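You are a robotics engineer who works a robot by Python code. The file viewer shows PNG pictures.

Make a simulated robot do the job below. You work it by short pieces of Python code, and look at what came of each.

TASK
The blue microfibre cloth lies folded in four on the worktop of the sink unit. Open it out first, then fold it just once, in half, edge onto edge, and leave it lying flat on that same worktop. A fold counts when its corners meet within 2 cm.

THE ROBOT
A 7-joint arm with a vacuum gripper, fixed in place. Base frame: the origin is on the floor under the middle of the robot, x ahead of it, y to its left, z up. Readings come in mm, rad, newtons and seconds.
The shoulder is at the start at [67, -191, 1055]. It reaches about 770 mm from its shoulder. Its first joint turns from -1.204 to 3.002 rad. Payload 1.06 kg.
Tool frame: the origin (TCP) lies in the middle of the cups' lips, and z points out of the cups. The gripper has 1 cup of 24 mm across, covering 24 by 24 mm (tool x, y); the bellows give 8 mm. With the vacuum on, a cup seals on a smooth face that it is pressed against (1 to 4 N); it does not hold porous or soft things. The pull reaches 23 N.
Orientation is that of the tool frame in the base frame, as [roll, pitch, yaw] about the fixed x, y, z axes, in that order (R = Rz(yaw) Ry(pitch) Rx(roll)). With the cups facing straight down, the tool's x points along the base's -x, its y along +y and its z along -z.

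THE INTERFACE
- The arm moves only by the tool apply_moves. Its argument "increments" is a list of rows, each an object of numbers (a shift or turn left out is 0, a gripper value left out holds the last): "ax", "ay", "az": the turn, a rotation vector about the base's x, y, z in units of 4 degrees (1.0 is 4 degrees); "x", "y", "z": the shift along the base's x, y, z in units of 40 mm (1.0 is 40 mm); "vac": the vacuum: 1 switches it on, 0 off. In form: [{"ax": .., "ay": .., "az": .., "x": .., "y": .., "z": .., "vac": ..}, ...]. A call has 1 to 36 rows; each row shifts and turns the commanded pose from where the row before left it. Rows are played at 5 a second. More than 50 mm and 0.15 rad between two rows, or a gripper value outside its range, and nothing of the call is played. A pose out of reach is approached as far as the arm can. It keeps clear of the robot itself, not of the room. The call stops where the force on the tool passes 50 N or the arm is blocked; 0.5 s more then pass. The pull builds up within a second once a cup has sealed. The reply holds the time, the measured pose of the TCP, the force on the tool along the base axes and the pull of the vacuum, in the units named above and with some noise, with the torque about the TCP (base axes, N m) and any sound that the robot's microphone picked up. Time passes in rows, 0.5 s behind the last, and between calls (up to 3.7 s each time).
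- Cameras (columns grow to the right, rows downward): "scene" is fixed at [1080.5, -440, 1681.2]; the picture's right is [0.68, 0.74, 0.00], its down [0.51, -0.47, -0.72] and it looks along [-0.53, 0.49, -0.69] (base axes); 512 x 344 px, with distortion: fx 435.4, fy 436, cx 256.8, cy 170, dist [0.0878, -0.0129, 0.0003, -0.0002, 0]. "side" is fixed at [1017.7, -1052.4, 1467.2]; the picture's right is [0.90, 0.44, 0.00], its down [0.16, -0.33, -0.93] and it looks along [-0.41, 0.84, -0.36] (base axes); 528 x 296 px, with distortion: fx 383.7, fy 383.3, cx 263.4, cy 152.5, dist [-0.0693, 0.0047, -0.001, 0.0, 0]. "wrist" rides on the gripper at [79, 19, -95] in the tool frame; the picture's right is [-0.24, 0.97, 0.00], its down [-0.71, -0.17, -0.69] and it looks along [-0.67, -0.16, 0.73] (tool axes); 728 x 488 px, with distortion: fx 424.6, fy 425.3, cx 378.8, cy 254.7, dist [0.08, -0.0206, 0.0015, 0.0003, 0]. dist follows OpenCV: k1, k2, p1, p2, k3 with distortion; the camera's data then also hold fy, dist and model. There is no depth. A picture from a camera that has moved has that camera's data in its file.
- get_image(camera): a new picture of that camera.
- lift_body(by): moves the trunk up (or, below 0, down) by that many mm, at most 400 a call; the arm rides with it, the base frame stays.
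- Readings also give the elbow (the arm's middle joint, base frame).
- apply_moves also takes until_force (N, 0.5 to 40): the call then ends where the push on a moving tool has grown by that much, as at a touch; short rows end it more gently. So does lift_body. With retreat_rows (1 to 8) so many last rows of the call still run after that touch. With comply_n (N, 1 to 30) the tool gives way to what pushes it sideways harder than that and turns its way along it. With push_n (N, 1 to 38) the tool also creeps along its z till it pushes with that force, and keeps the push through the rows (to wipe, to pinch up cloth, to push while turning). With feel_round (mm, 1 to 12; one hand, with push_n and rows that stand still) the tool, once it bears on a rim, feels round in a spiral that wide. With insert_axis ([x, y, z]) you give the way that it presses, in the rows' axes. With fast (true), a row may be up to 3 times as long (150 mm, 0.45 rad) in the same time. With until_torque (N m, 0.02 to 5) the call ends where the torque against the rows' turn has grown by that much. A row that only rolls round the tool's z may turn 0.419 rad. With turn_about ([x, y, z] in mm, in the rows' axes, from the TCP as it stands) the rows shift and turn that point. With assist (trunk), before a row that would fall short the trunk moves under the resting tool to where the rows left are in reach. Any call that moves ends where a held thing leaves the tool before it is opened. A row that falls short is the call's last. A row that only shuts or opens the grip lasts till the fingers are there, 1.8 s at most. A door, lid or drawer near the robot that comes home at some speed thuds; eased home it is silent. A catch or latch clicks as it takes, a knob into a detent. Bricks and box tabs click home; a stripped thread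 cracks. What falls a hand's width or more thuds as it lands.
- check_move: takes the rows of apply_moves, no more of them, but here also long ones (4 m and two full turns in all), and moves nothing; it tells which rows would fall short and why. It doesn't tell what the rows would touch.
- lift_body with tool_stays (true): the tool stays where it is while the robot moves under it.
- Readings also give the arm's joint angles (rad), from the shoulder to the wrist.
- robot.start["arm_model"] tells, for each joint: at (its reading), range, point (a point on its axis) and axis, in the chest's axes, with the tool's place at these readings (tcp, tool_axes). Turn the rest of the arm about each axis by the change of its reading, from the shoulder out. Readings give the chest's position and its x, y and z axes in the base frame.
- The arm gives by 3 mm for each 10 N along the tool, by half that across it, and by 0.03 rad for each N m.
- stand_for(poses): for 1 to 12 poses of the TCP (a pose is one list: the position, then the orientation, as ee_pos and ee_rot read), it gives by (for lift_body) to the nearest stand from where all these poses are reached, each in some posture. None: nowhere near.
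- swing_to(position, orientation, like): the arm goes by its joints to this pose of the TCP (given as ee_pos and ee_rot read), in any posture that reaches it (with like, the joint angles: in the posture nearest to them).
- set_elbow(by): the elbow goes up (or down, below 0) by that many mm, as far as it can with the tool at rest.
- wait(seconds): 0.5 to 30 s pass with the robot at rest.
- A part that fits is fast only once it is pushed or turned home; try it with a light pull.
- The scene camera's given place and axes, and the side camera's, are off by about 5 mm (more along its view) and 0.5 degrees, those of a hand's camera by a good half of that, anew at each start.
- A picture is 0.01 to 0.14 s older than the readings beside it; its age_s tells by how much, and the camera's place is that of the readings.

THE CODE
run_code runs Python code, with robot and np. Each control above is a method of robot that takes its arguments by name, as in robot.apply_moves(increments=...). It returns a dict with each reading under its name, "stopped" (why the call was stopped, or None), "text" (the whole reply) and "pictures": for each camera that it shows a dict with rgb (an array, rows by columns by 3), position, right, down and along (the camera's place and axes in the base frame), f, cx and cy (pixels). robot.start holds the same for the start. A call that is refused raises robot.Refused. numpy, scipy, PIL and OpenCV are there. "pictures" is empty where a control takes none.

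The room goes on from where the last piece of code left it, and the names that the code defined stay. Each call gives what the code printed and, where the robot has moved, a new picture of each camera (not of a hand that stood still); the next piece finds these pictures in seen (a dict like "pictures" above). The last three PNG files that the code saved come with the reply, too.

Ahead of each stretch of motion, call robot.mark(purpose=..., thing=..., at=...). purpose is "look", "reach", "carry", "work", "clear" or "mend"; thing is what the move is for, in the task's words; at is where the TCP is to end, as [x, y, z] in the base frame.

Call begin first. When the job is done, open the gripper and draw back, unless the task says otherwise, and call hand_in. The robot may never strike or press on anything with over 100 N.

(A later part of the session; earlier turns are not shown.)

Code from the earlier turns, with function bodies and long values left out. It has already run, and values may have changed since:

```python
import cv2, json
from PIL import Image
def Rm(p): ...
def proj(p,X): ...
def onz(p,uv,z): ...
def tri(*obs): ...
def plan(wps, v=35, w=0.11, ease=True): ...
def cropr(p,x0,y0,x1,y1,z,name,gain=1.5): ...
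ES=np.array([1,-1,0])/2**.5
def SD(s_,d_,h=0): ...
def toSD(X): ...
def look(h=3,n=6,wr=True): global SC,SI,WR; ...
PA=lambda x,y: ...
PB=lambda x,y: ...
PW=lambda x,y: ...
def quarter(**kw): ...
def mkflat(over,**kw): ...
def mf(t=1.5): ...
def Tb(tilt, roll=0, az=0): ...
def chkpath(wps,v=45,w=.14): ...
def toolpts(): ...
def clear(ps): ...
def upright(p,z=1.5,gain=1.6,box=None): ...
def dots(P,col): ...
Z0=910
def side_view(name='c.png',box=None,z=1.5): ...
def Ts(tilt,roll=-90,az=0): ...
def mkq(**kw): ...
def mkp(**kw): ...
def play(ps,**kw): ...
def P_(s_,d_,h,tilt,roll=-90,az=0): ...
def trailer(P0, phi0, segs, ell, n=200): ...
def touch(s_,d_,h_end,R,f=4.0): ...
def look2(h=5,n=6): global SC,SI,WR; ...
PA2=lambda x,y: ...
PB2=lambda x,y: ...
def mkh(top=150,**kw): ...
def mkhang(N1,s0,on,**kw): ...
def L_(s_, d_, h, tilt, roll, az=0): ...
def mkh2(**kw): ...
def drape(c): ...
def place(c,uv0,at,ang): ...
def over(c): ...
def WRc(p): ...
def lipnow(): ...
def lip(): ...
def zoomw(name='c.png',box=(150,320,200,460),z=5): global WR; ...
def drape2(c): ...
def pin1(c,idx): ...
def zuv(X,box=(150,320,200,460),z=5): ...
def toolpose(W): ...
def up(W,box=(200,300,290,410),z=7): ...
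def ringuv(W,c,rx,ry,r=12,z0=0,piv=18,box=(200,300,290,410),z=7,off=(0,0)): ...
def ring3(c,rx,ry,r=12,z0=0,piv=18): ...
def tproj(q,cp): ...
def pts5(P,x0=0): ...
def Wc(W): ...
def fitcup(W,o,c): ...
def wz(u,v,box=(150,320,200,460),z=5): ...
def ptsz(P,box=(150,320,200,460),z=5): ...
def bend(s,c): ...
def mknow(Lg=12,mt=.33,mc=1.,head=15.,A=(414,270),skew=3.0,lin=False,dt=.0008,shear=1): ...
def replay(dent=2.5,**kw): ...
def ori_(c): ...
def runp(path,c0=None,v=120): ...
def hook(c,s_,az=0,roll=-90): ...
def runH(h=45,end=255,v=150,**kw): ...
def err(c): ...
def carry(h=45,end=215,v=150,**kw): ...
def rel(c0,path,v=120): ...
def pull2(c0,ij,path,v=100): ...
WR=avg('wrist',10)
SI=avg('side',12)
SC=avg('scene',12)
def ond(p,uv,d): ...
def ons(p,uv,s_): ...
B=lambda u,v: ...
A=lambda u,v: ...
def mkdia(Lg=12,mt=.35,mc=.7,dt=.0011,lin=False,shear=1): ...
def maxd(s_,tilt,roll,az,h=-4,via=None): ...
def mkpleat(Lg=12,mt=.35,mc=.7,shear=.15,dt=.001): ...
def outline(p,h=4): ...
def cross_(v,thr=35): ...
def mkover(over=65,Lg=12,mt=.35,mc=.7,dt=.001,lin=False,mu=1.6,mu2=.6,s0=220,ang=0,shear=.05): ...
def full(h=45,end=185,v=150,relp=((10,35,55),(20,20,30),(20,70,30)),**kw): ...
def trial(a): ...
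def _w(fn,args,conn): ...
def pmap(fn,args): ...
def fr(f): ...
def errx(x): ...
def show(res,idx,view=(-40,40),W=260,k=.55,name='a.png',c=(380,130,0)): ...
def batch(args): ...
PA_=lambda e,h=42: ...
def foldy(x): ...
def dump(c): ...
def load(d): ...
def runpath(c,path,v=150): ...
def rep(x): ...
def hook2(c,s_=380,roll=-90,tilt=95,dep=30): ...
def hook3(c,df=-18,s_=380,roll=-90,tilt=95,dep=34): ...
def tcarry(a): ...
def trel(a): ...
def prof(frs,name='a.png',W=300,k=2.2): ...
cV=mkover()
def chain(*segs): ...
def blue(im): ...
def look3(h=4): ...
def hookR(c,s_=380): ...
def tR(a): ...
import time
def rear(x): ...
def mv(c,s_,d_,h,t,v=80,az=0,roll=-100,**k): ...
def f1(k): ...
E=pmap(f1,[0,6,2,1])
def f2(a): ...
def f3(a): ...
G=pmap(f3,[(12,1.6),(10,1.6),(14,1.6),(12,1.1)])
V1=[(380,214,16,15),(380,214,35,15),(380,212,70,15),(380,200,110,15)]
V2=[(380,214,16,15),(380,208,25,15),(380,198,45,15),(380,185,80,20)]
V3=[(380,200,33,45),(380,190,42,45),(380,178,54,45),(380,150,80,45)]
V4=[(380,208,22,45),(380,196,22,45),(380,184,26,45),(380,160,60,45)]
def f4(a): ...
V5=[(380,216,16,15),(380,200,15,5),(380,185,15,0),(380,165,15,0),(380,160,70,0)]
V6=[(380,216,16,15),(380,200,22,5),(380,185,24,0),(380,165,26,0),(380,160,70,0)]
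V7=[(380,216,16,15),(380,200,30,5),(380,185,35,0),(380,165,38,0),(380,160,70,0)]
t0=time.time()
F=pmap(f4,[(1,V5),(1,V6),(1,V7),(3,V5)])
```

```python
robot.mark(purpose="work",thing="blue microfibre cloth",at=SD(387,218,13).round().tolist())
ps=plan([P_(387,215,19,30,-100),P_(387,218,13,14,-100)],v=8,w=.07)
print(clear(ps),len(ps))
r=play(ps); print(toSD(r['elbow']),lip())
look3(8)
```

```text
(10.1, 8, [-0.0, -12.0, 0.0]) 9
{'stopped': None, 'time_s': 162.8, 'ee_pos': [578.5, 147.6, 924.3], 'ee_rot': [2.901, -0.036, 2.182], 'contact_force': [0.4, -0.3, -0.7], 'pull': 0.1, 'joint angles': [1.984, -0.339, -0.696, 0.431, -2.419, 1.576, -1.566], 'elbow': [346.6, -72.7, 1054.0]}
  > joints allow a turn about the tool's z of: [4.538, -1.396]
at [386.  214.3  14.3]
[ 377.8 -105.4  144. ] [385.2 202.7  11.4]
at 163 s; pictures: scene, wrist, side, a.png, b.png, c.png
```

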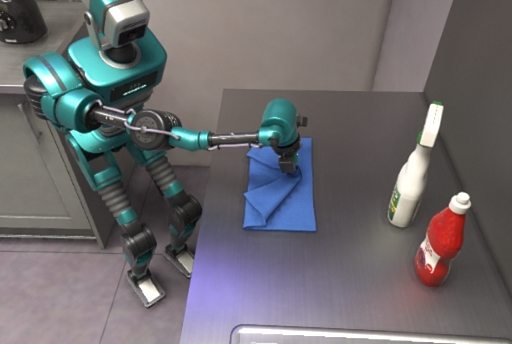

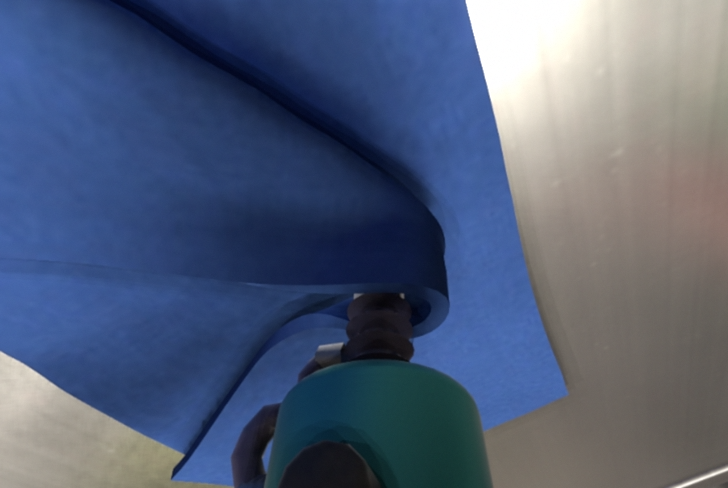

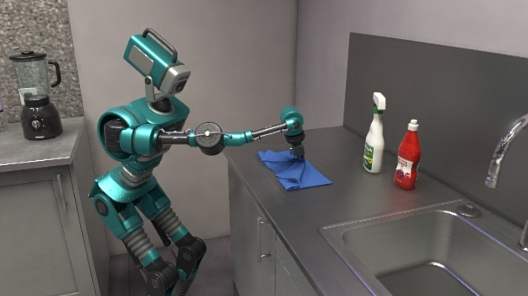

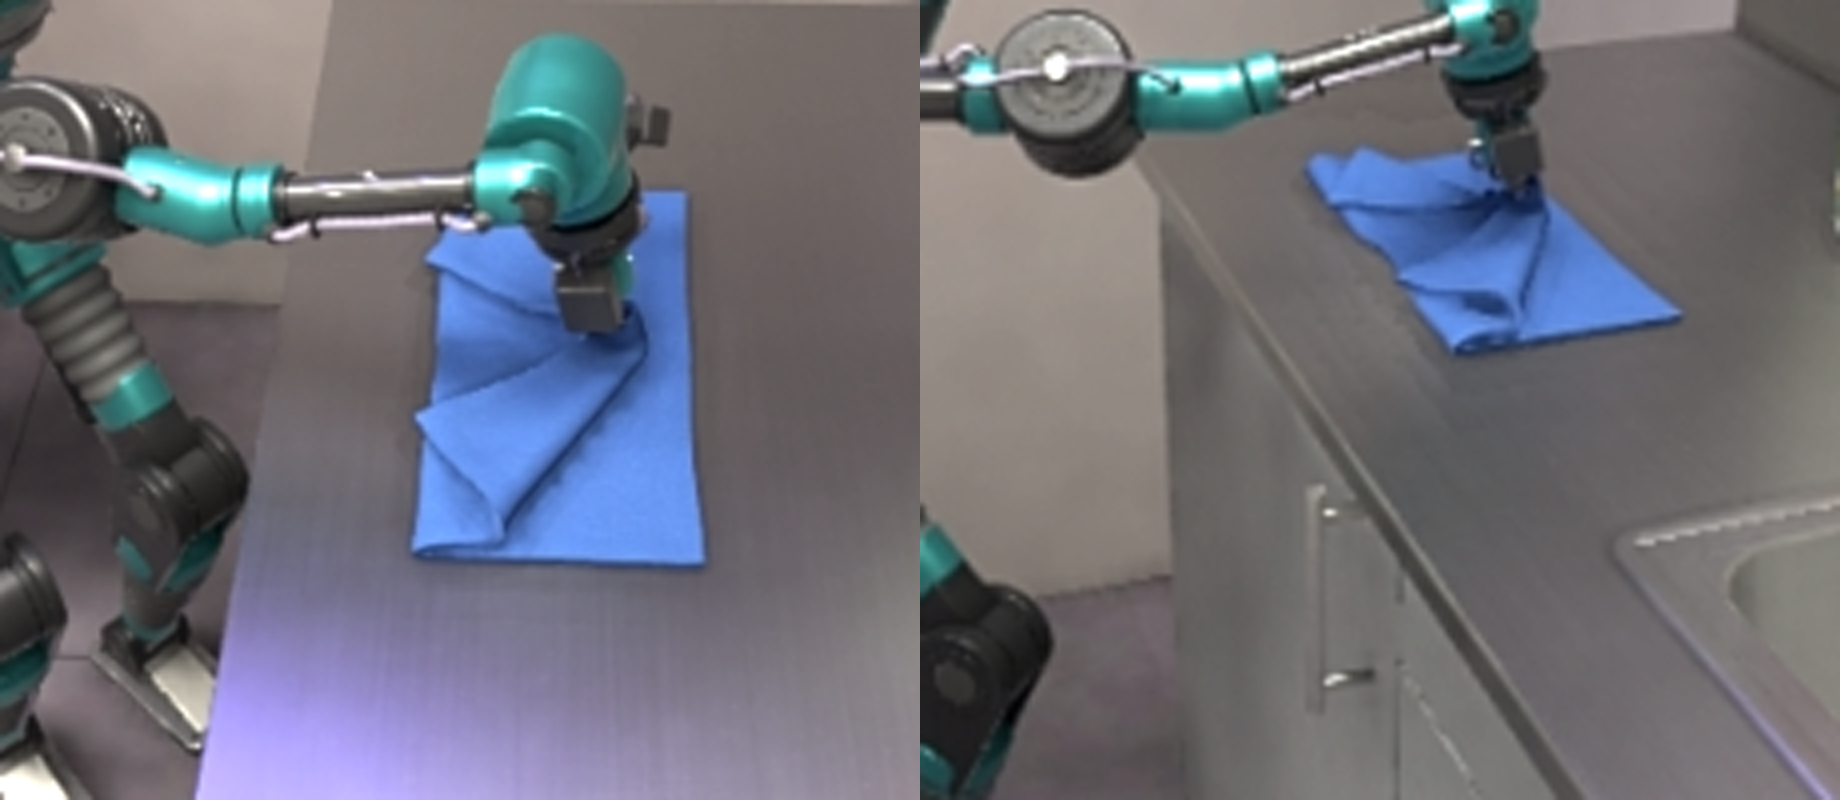

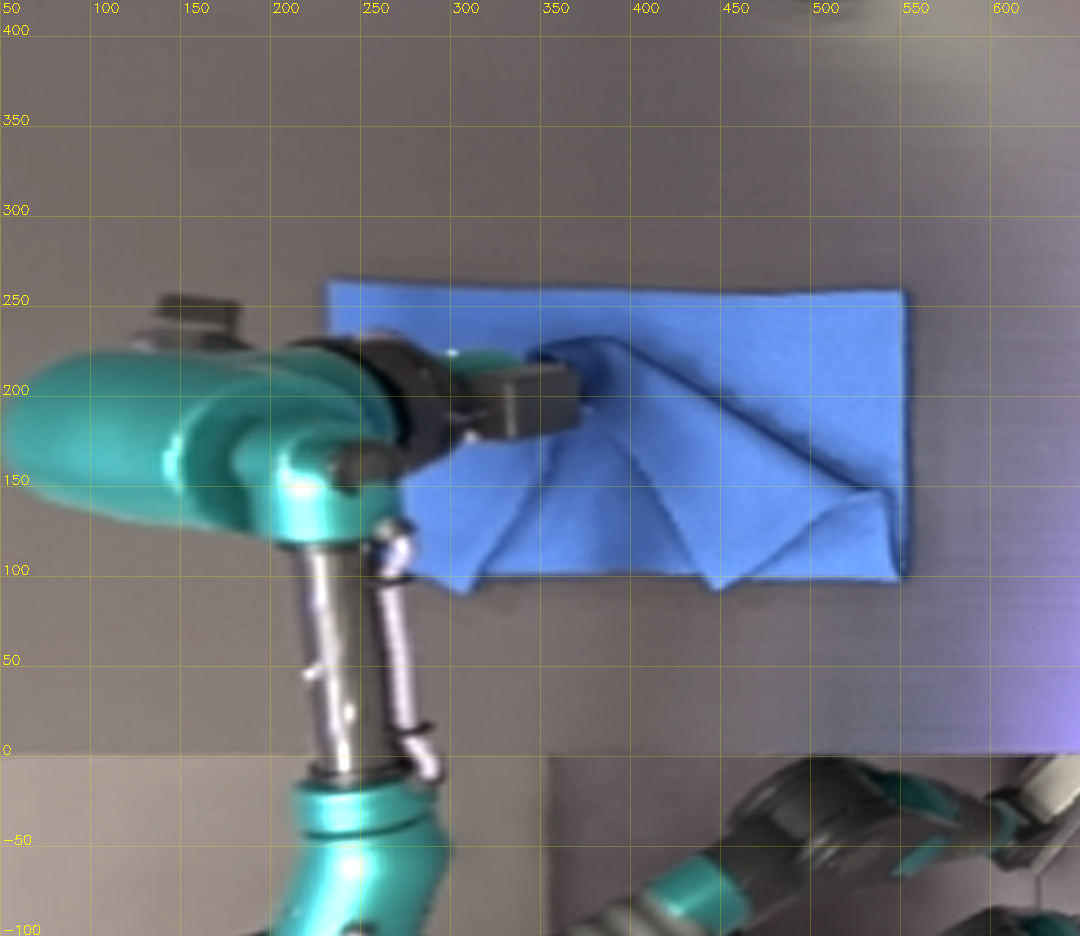

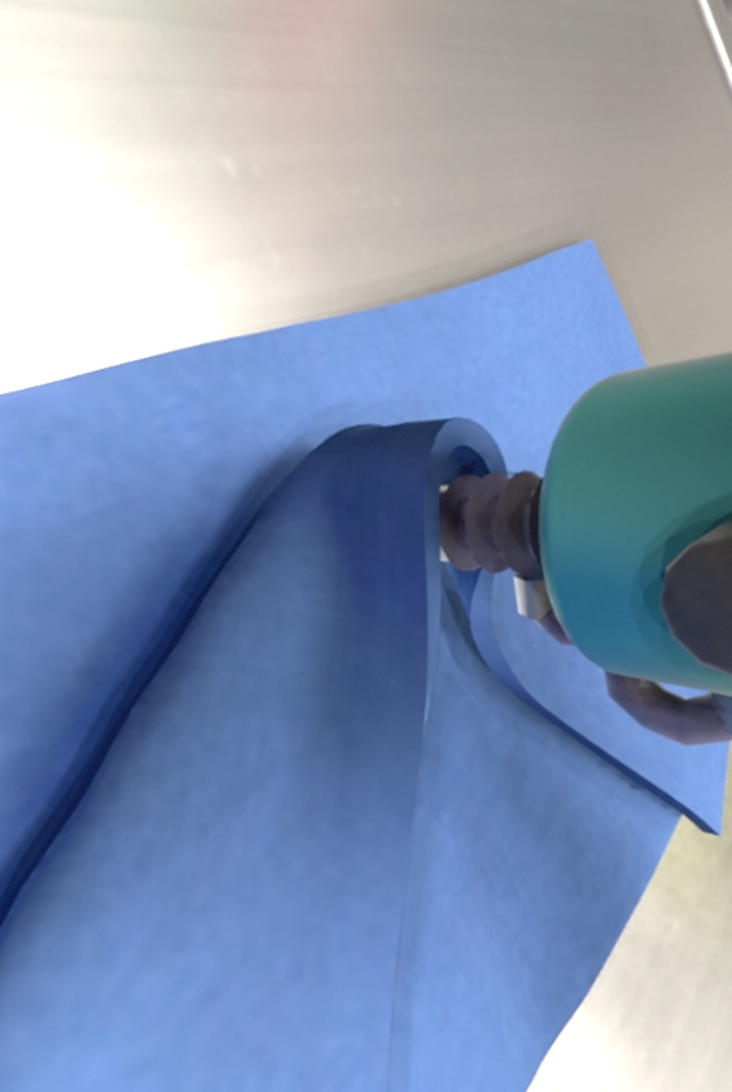

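```python
robot.mark(purpose="clear",thing="blue microfibre cloth",at=SD(387,202,15).round().tolist())
ps=plan([P_(387,202,15,12,-100)],v=8,w=.07)
print(clear(ps),len(ps))
r=play(ps); print(toSD(r['elbow']),lip())
look3(8)
```

```text
(10.5, 0, [-0.0, -12.0, 0.0]) 4
{'stopped': None, 'time_s': 163.9, 'ee_pos': [566.8, 135.6, 925.6], 'ee_rot': [2.94, -0.036, 2.183], 'contact_force': [0.7, 0.7, 0.2], 'pull': 0.1, 'joint angles': [1.97, -0.274, -0.805, 0.555, -2.309, 1.651, -1.504], 'elbow': [353.1, -91.1, 1044.4]}
  > joints allow a turn about the tool's z of: [4.538, -1.396]
at [386.2 197.6  15.6]
[ 395.4 -113.8  134.4] [386.5 185.8  13.2]
at 164 s; pictures: scene, wrist, side, a.png, b.png, c.png
```

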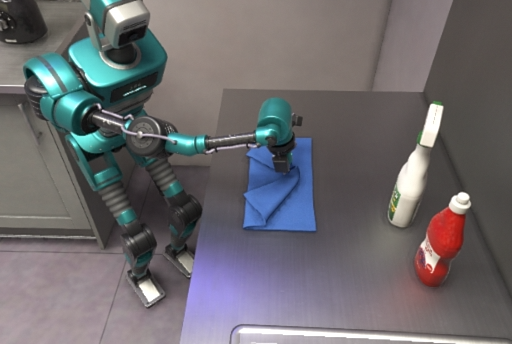

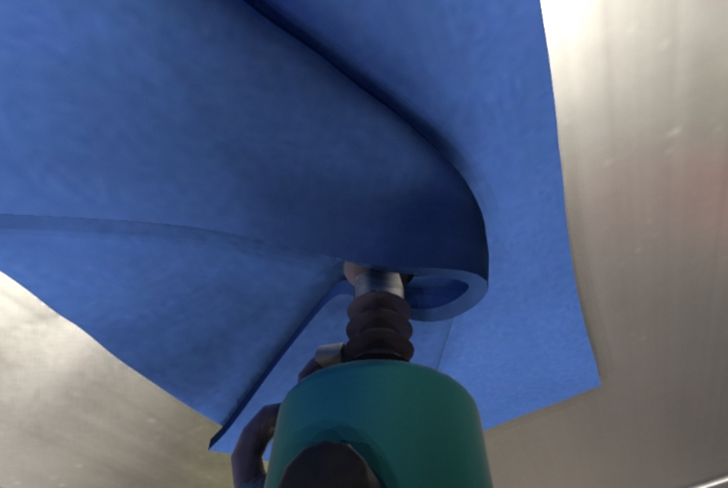

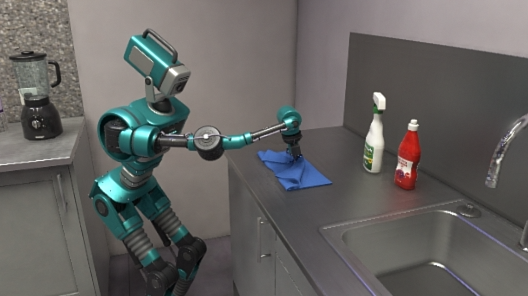

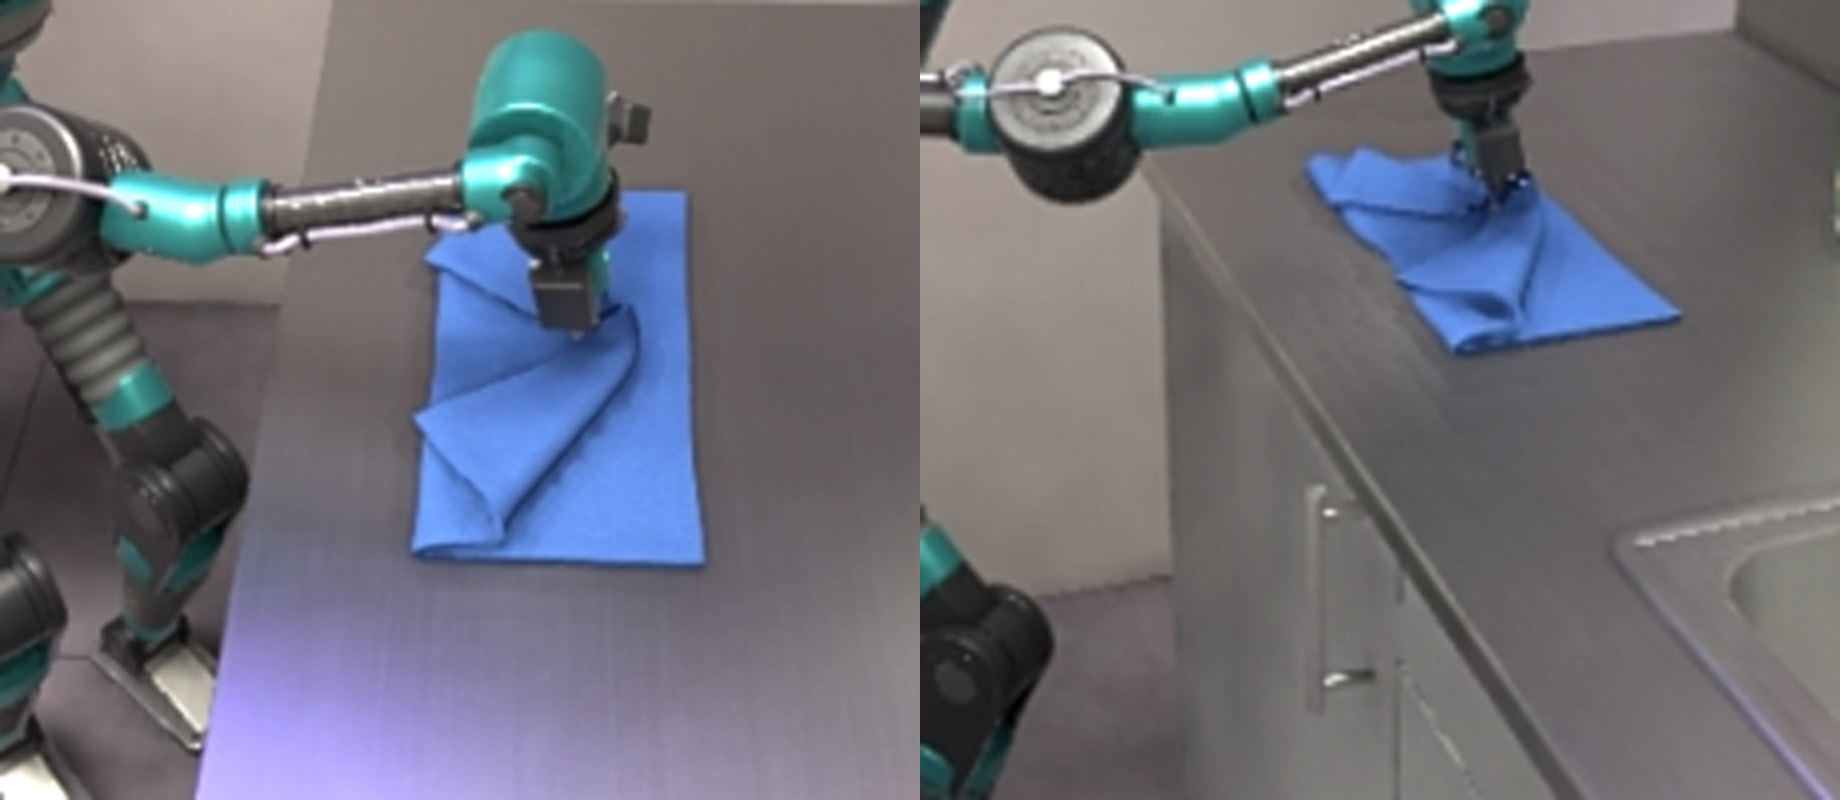

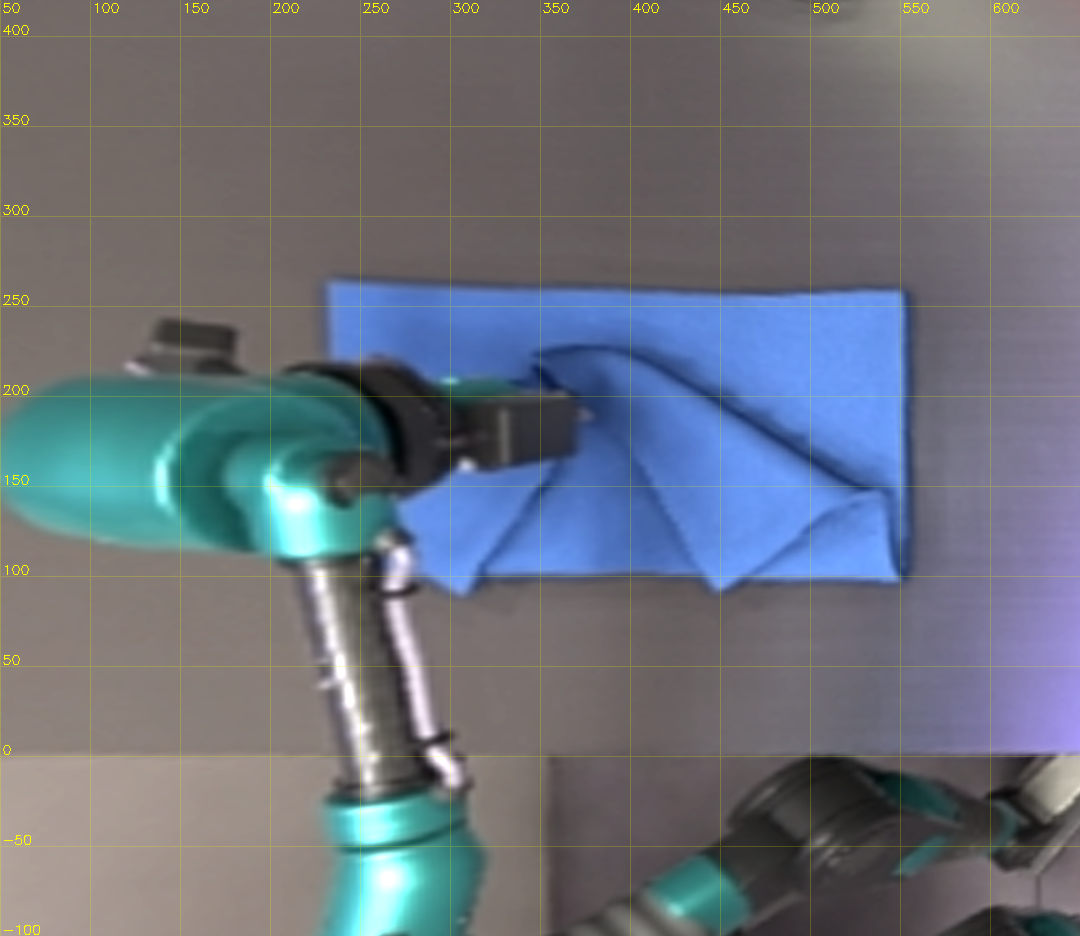

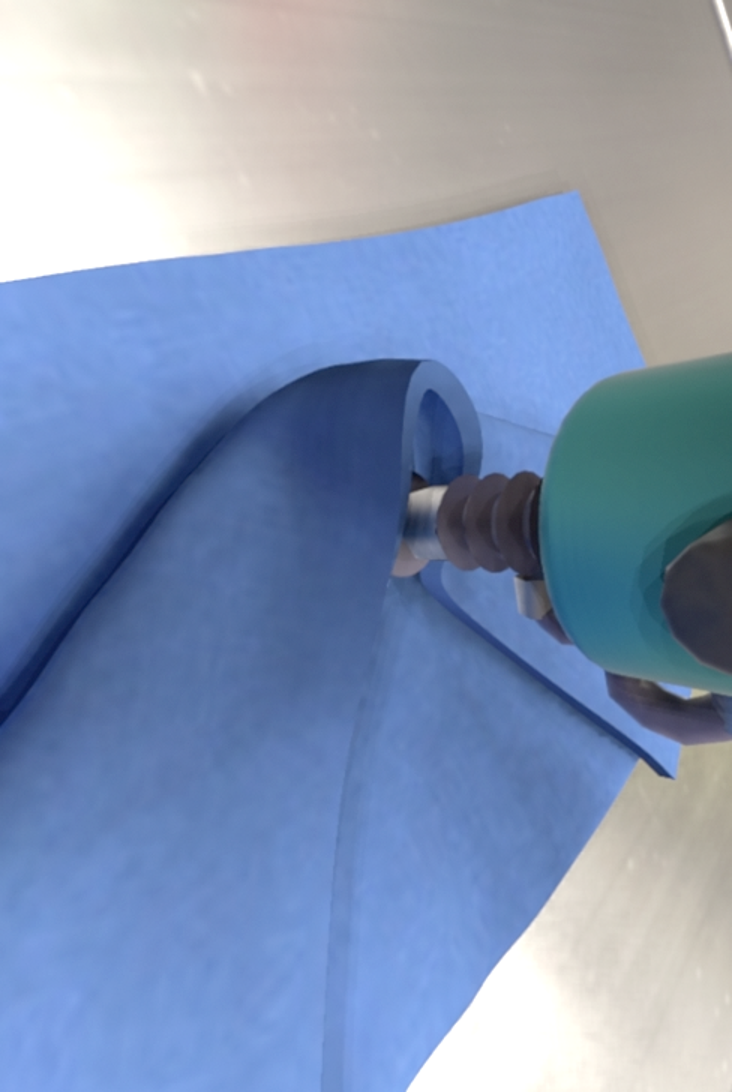

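```python
W=Wc(WR)
for nm,uv in (('tip',(210,445)),('hem1',(250,398)),('hem2',(290,338)),('hem3',(320,297)),('hem4',(340,282)),('far right corner',(600,384)),('fold@tip',(223,424)),('fold left',(0,272))):
    print(nm,[toSD(onz(W,uv,Z0+h)).round().tolist() for h in (4,10,16,24,32)])
for nm,uv in (('tip',(415,417)),('hem1',(470,392)),('hem2',(530,366)),('hem3',(570,342)),('far right corner',(703,562)),('left tip',(425,260)),('crease end',(505,535))):
    print('scene',nm,[toSD(onz(SC,PA2(*uv),Z0+h)).round().tolist() for h in (4,10,16,24,32)])
X,e=tri((SC,PA2(415,417)),(W,(210,445)));print(toSD(X),e)
X,e=tri((SC,PA2(703,562)),(W,(600,384)));print(toSD(X),e)
im=np.clip((WR['rgb']/255.)**.55*255*1.25,0,255).astype('u1')
Image.fromarray(im[200:488,150:520]).resize((1480,1152),Image.BICUBIC).save('a.png')
a=np.clip(SI['rgb'][140:200,245:340]*1.3,0,255).astype('u1');Image.fromarray(cv2.resize(a,(1330,840),interpolation=cv2.INTER_LANCZOS4)).save('b.png')
```

```text
tip [[457.0, 90.0, 4.0], [449.0, 96.0, 10.0], [441.0, 103.0, 16.0], [430.0, 112.0, 24.0], [420.0, 121.0, 32.0]]
hem1 [[440.0, 120.0, 4.0], [433.0, 126.0, 10.0], [426.0, 131.0, 16.0], [417.0, 137.0, 24.0], [407.0, 144.0, 32.0]]
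hem2 [[419.0, 151.0, 4.0], [413.0, 155.0, 10.0], [407.0, 158.0, 16.0], [400.0, 162.0, 24.0], [392.0, 167.0, 32.0]]
hem3 [[407.0, 170.0, 4.0], [402.0, 172.0, 10.0], [397.0, 175.0, 16.0], [390.0, 178.0, 24.0], [383.0, 181.0, 32.0]]
hem4 [[405.0, 179.0, 4.0], [400.0, 181.0, 10.0], [395.0, 183.0, 16.0], [388.0, 185.0, 24.0], [381.0, 188.0, 32.0]]
far right corner [[538.0, 258.0, 4.0], [526.0, 256.0, 10.0], [513.0, 253.0, 16.0], [497.0, 250.0, 24.0], [480.0, 246.0, 32.0]]
fold@tip [[448.0, 102.0, 4.0], [440.0, 109.0, 10.0], [433.0, 115.0, 16.0], [423.0, 123.0, 24.0], [413.0, 131.0, 32.0]]
fold left [[351.0, 105.0, 4.0], [348.0, 110.0, 10.0], [346.0, 116.0, 16.0], [344.0, 124.0, 24.0], [341.0, 132.0, 32.0]]
scene tip [[445.0, 92.0, 4.0], [451.0, 93.0, 10.0], [456.0, 93.0, 16.0], [464.0, 94.0, 24.0], [471.0, 95.0, 32.0]]
scene hem1 [[423.0, 124.0, 4.0], [429.0, 125.0, 10.0], [435.0, 125.0, 16.0], [442.0, 125.0, 24.0], [450.0, 126.0, 32.0]]
scene hem2 [[400.0, 161.0, 4.0], [406.0, 161.0, 10.0], [412.0, 161.0, 16.0], [419.0, 160.0, 24.0], [427.0, 160.0, 32.0]]
scene hem3 [[378.0, 185.0, 4.0], [384.0, 185.0, 10.0], [390.0, 185.0, 16.0], [398.0, 185.0, 24.0], [406.0, 184.0, 32.0]]
scene far right corner [[548.0, 259.0, 4.0], [552.0, 258.0, 10.0], [557.0, 257.0, 16.0], [564.0, 256.0, 24.0], [570.0, 255.0, 32.0]]
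scene left tip [[305.0, 90.0, 4.0], [311.0, 90.0, 10.0], [318.0, 91.0, 16.0], [327.0, 92.0, 24.0], [336.0, 92.0, 32.0]]
scene crease end [[533.0, 149.0, 4.0], [538.0, 149.0, 10.0], [543.0, 149.0, 16.0], [550.0, 149.0, 24.0], [556.0, 149.0, 32.0]]
[450.6  93.6   8.7] [np.float64(1.1), np.float64(1.1)]
[545.  259.3   0.6] [np.float64(0.2), np.float64(0.2)]
at 164 s; pictures: a.png, b.png
```

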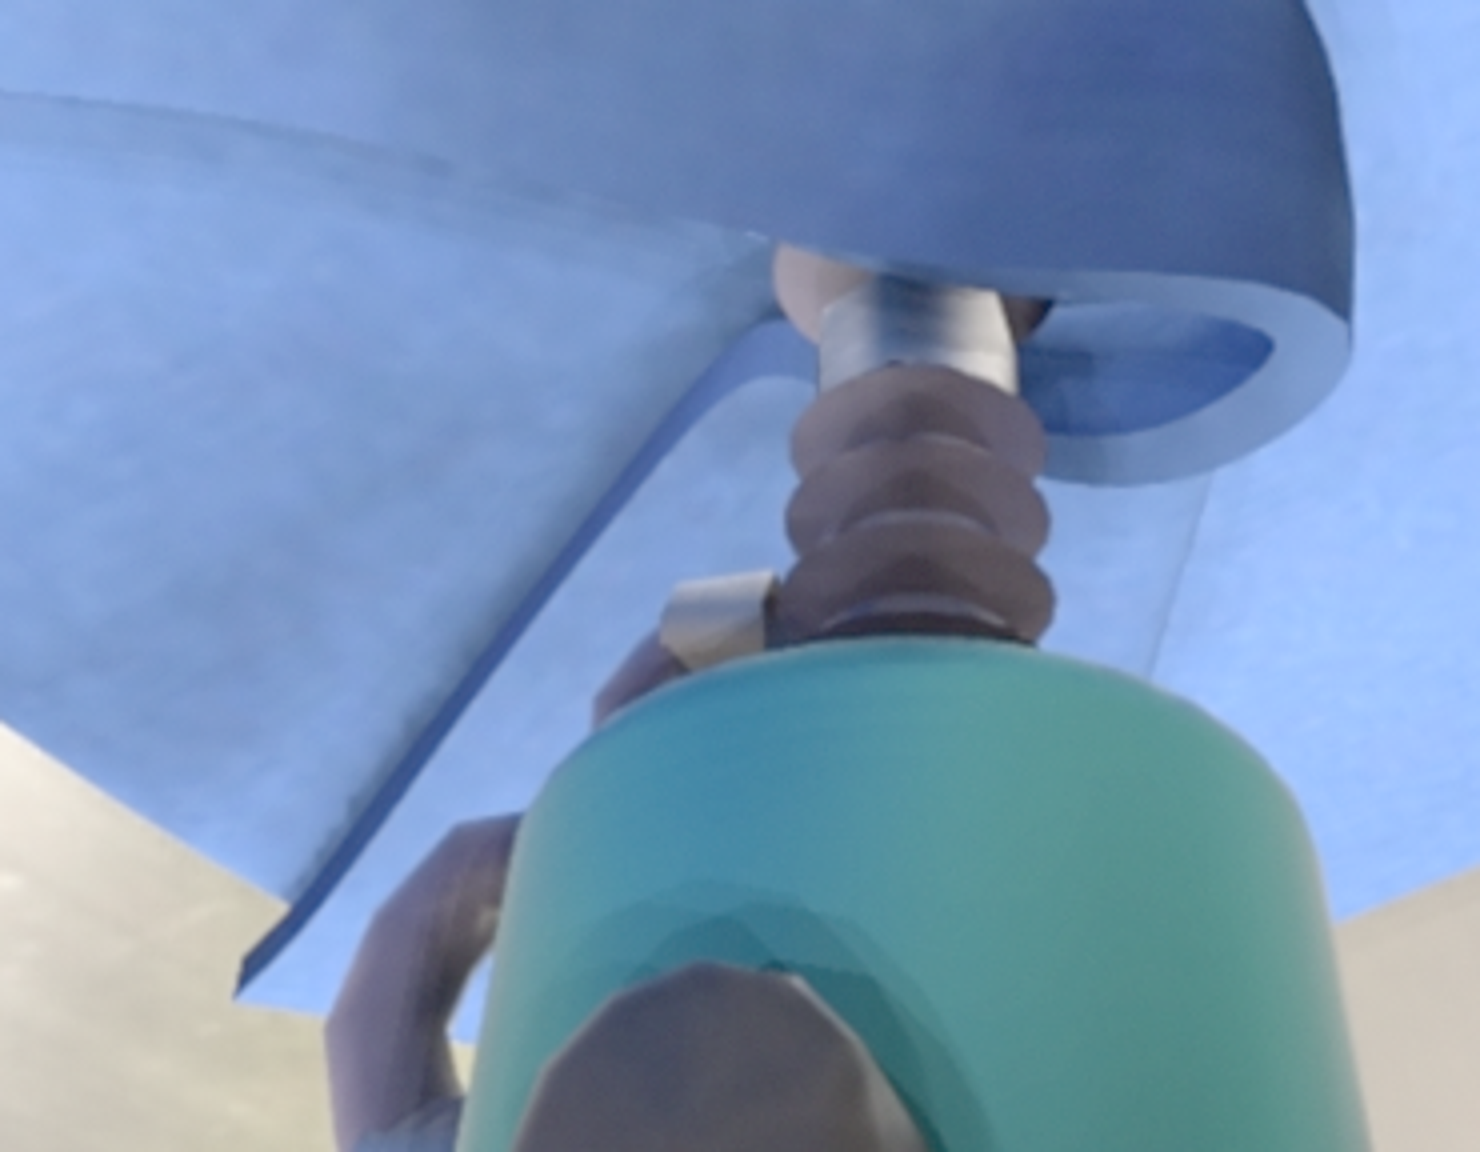

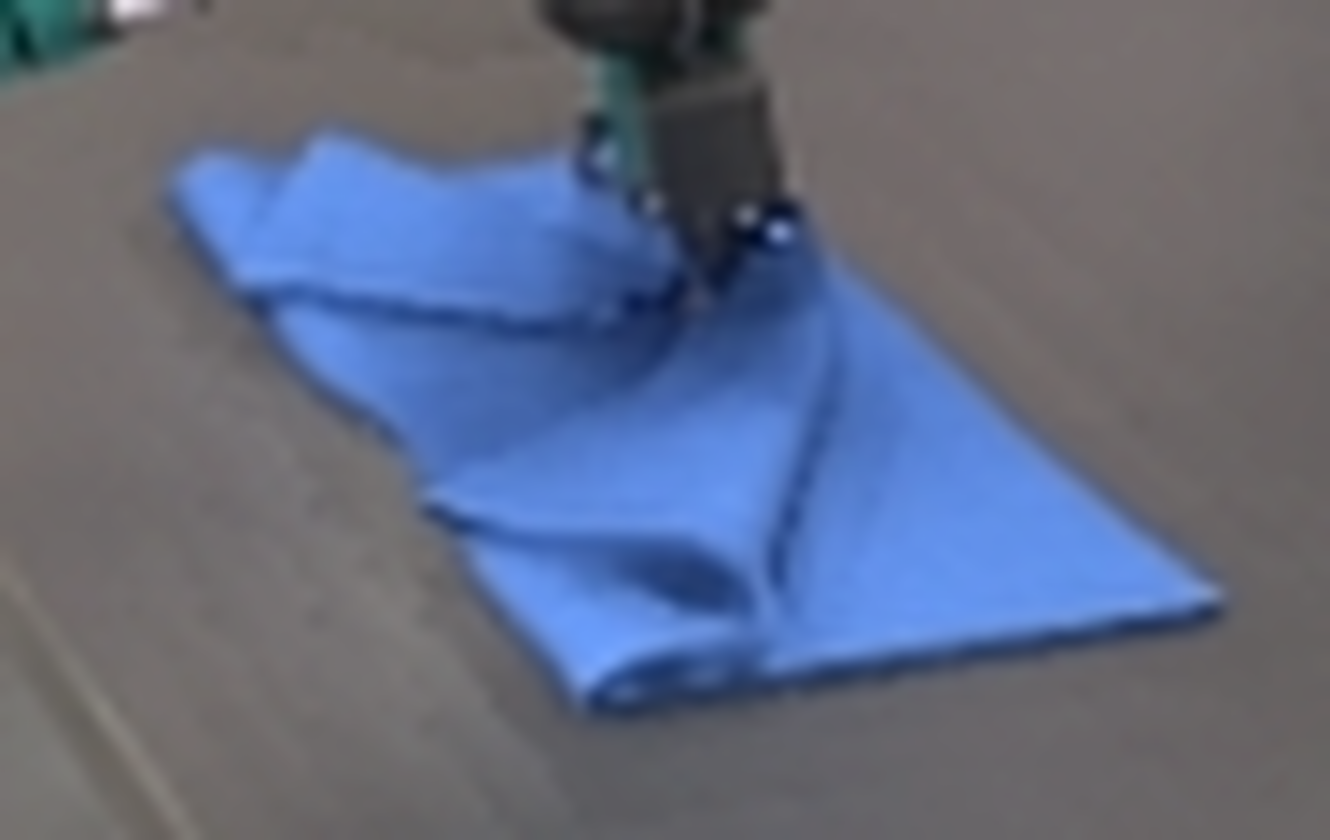

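```python
im=np.clip((WR['rgb']/255.)**.6*255*1.2,0,255).astype('u1')
Image.fromarray(im[100:400,0:520]).resize((1560,900),Image.BICUBIC).save('a.png')
# left hem: scene rays against the wrist's hem curve
hw=np.array([(0,216),(50,216),(100,219),(150,223),(200,230),(260,243),(340,260)])
for uv in ((425,260),(450,275),(480,291),(510,306),(530,316)):
    best=[]
    for h in np.arange(0,45,.5):
        X=onz(SC,PA2(*uv),Z0+h)-5*ES;q=np.ravel(proj(W,X));best.append((abs(q[1]-np.interp(q[0],hw[:,0],hw[:,1])),toSD(X).round().tolist(),q.round().tolist()))
    print(uv,min(best))
for uv in hw: print(uv,[toSD(onz(W,uv,Z0+h)).round().tolist() for h in (12,20,28)])
for wps in ([P_(376,188,19,30,-140,40),P_(362,174,21,45,-185,55),P_(330,122,21,45,-290,55),P_(290,170,30,50,-270,35),P_(262,220,22,35,-270,30)],):
    print(chkpath(wps));print(clear(plan(wps,10,.1)))
```

```text
(425, 260) (np.float64(0.6853232813335239), [313.0, 91.0, 16.0], [-277.0, 217.0])
(450, 275) (np.float64(0.15903734720808416), [324.0, 108.0, 14.0], [-134.0, 216.0])
(480, 291) (np.float64(0.5582837284304389), [337.0, 128.0, 12.0], [8.0, 215.0])
(510, 306) (np.float64(1.0508706236817318), [350.0, 147.0, 12.0], [127.0, 220.0])
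(530, 316) (np.float64(0.4995754780202901), [360.0, 160.0, 14.0], [199.0, 230.0])
[  0 216] [[337.0, 126.0, 12.0], [335.0, 133.0, 20.0], [333.0, 140.0, 28.0]]
[ 50 216] [[341.0, 134.0, 12.0], [339.0, 140.0, 20.0], [337.0, 146.0, 28.0]]
[100 219] [[347.0, 142.0, 12.0], [344.0, 148.0, 20.0], [342.0, 153.0, 28.0]]
[150 223] [[354.0, 150.0, 12.0], [350.0, 155.0, 20.0], [347.0, 160.0, 28.0]]
[200 230] [[361.0, 159.0, 12.0], [358.0, 163.0, 20.0], [354.0, 168.0, 28.0]]
[260 243] [[373.0, 170.0, 12.0], [368.0, 173.0, 20.0], [363.0, 176.0, 28.0]]
[340 260] [[390.0, 186.0, 12.0], [384.0, 188.0, 20.0], [378.0, 190.0, 28.0]]
every row is in reach
(12.5, 13, [-11.0, 5.0, 0.0])
at 164 s; pictures: scene, wrist, side, a.png
```

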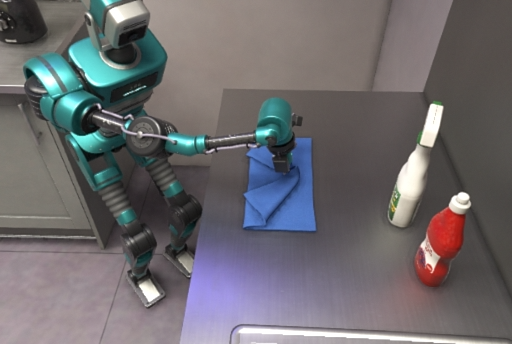

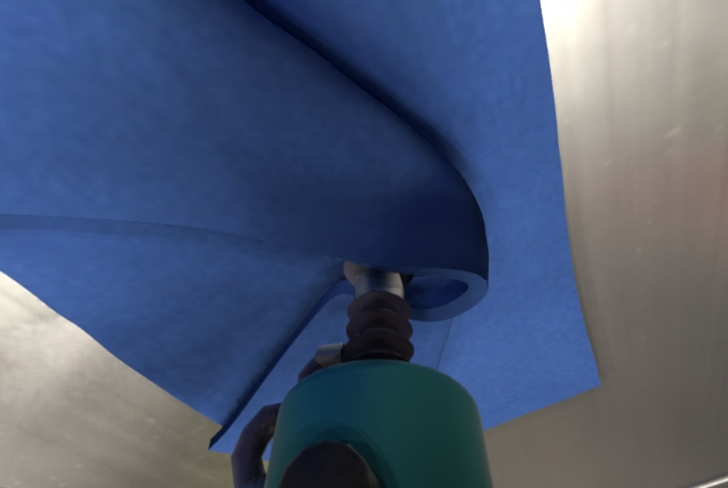

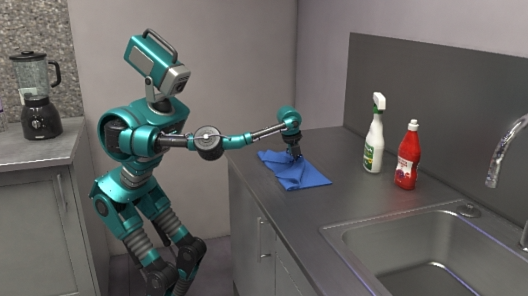

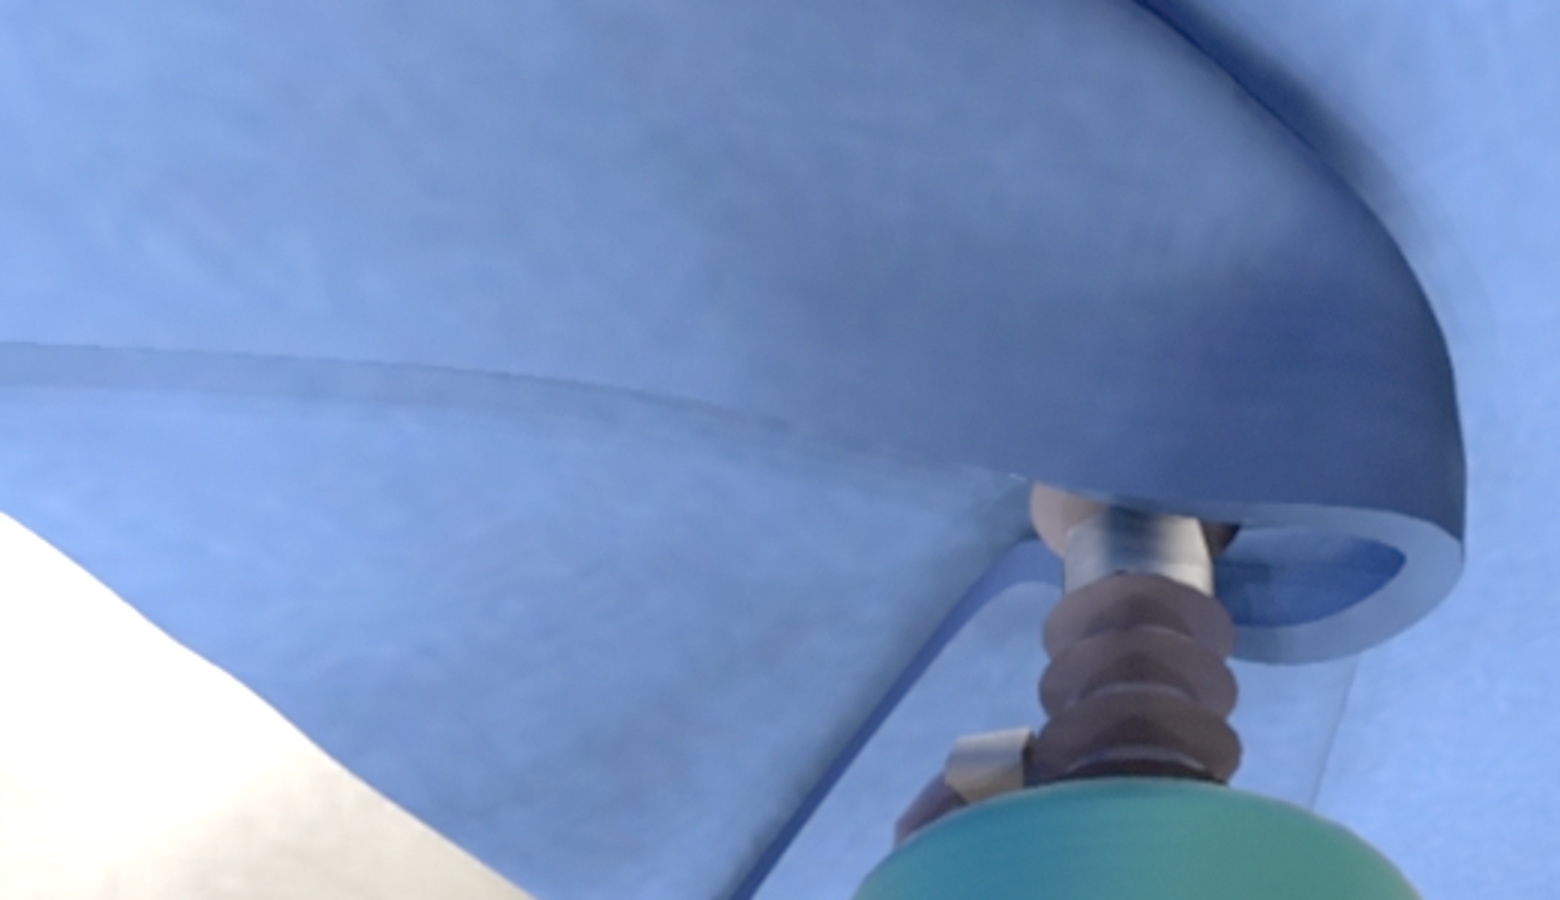

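```python
robot.mark(purpose="reach",thing="blue microfibre cloth",at=SD(364,177,20).round().tolist())
ps=plan([P_(379,192,17.5,30,-160,45),P_(364,177,20,45,-205,55)],v=7,w=.1)
print(clear(ps),len(ps))
r=play(ps); print(toSD(r['elbow']),lip())
look2(8)
```

```text
(11.5, 5, [-11.0, -5.0, 0.0]) 14
{'stopped': None, 'time_s': 167.2, 'ee_pos': [534.6, 134.1, 930.1], 'ee_rot': [-2.735, -0.69, 1.162], 'contact_force': [-0.2, 0.5, 0.5], 'pull': 0.1, 'joint angles': [1.628, -0.14, -0.454, 0.871, -2.025, 1.639, -0.674], 'elbow': [346.5, -137.7, 950.4]}
  > joints allow a turn about the tool's z of: [3.84, -2.269]
at [364.5 173.7  20.1]
[ 423.7 -151.5   40.4] [371.8 169.3  11.6]
at 167 s; pictures: scene, wrist, side, a.png, b.png, c.png
```

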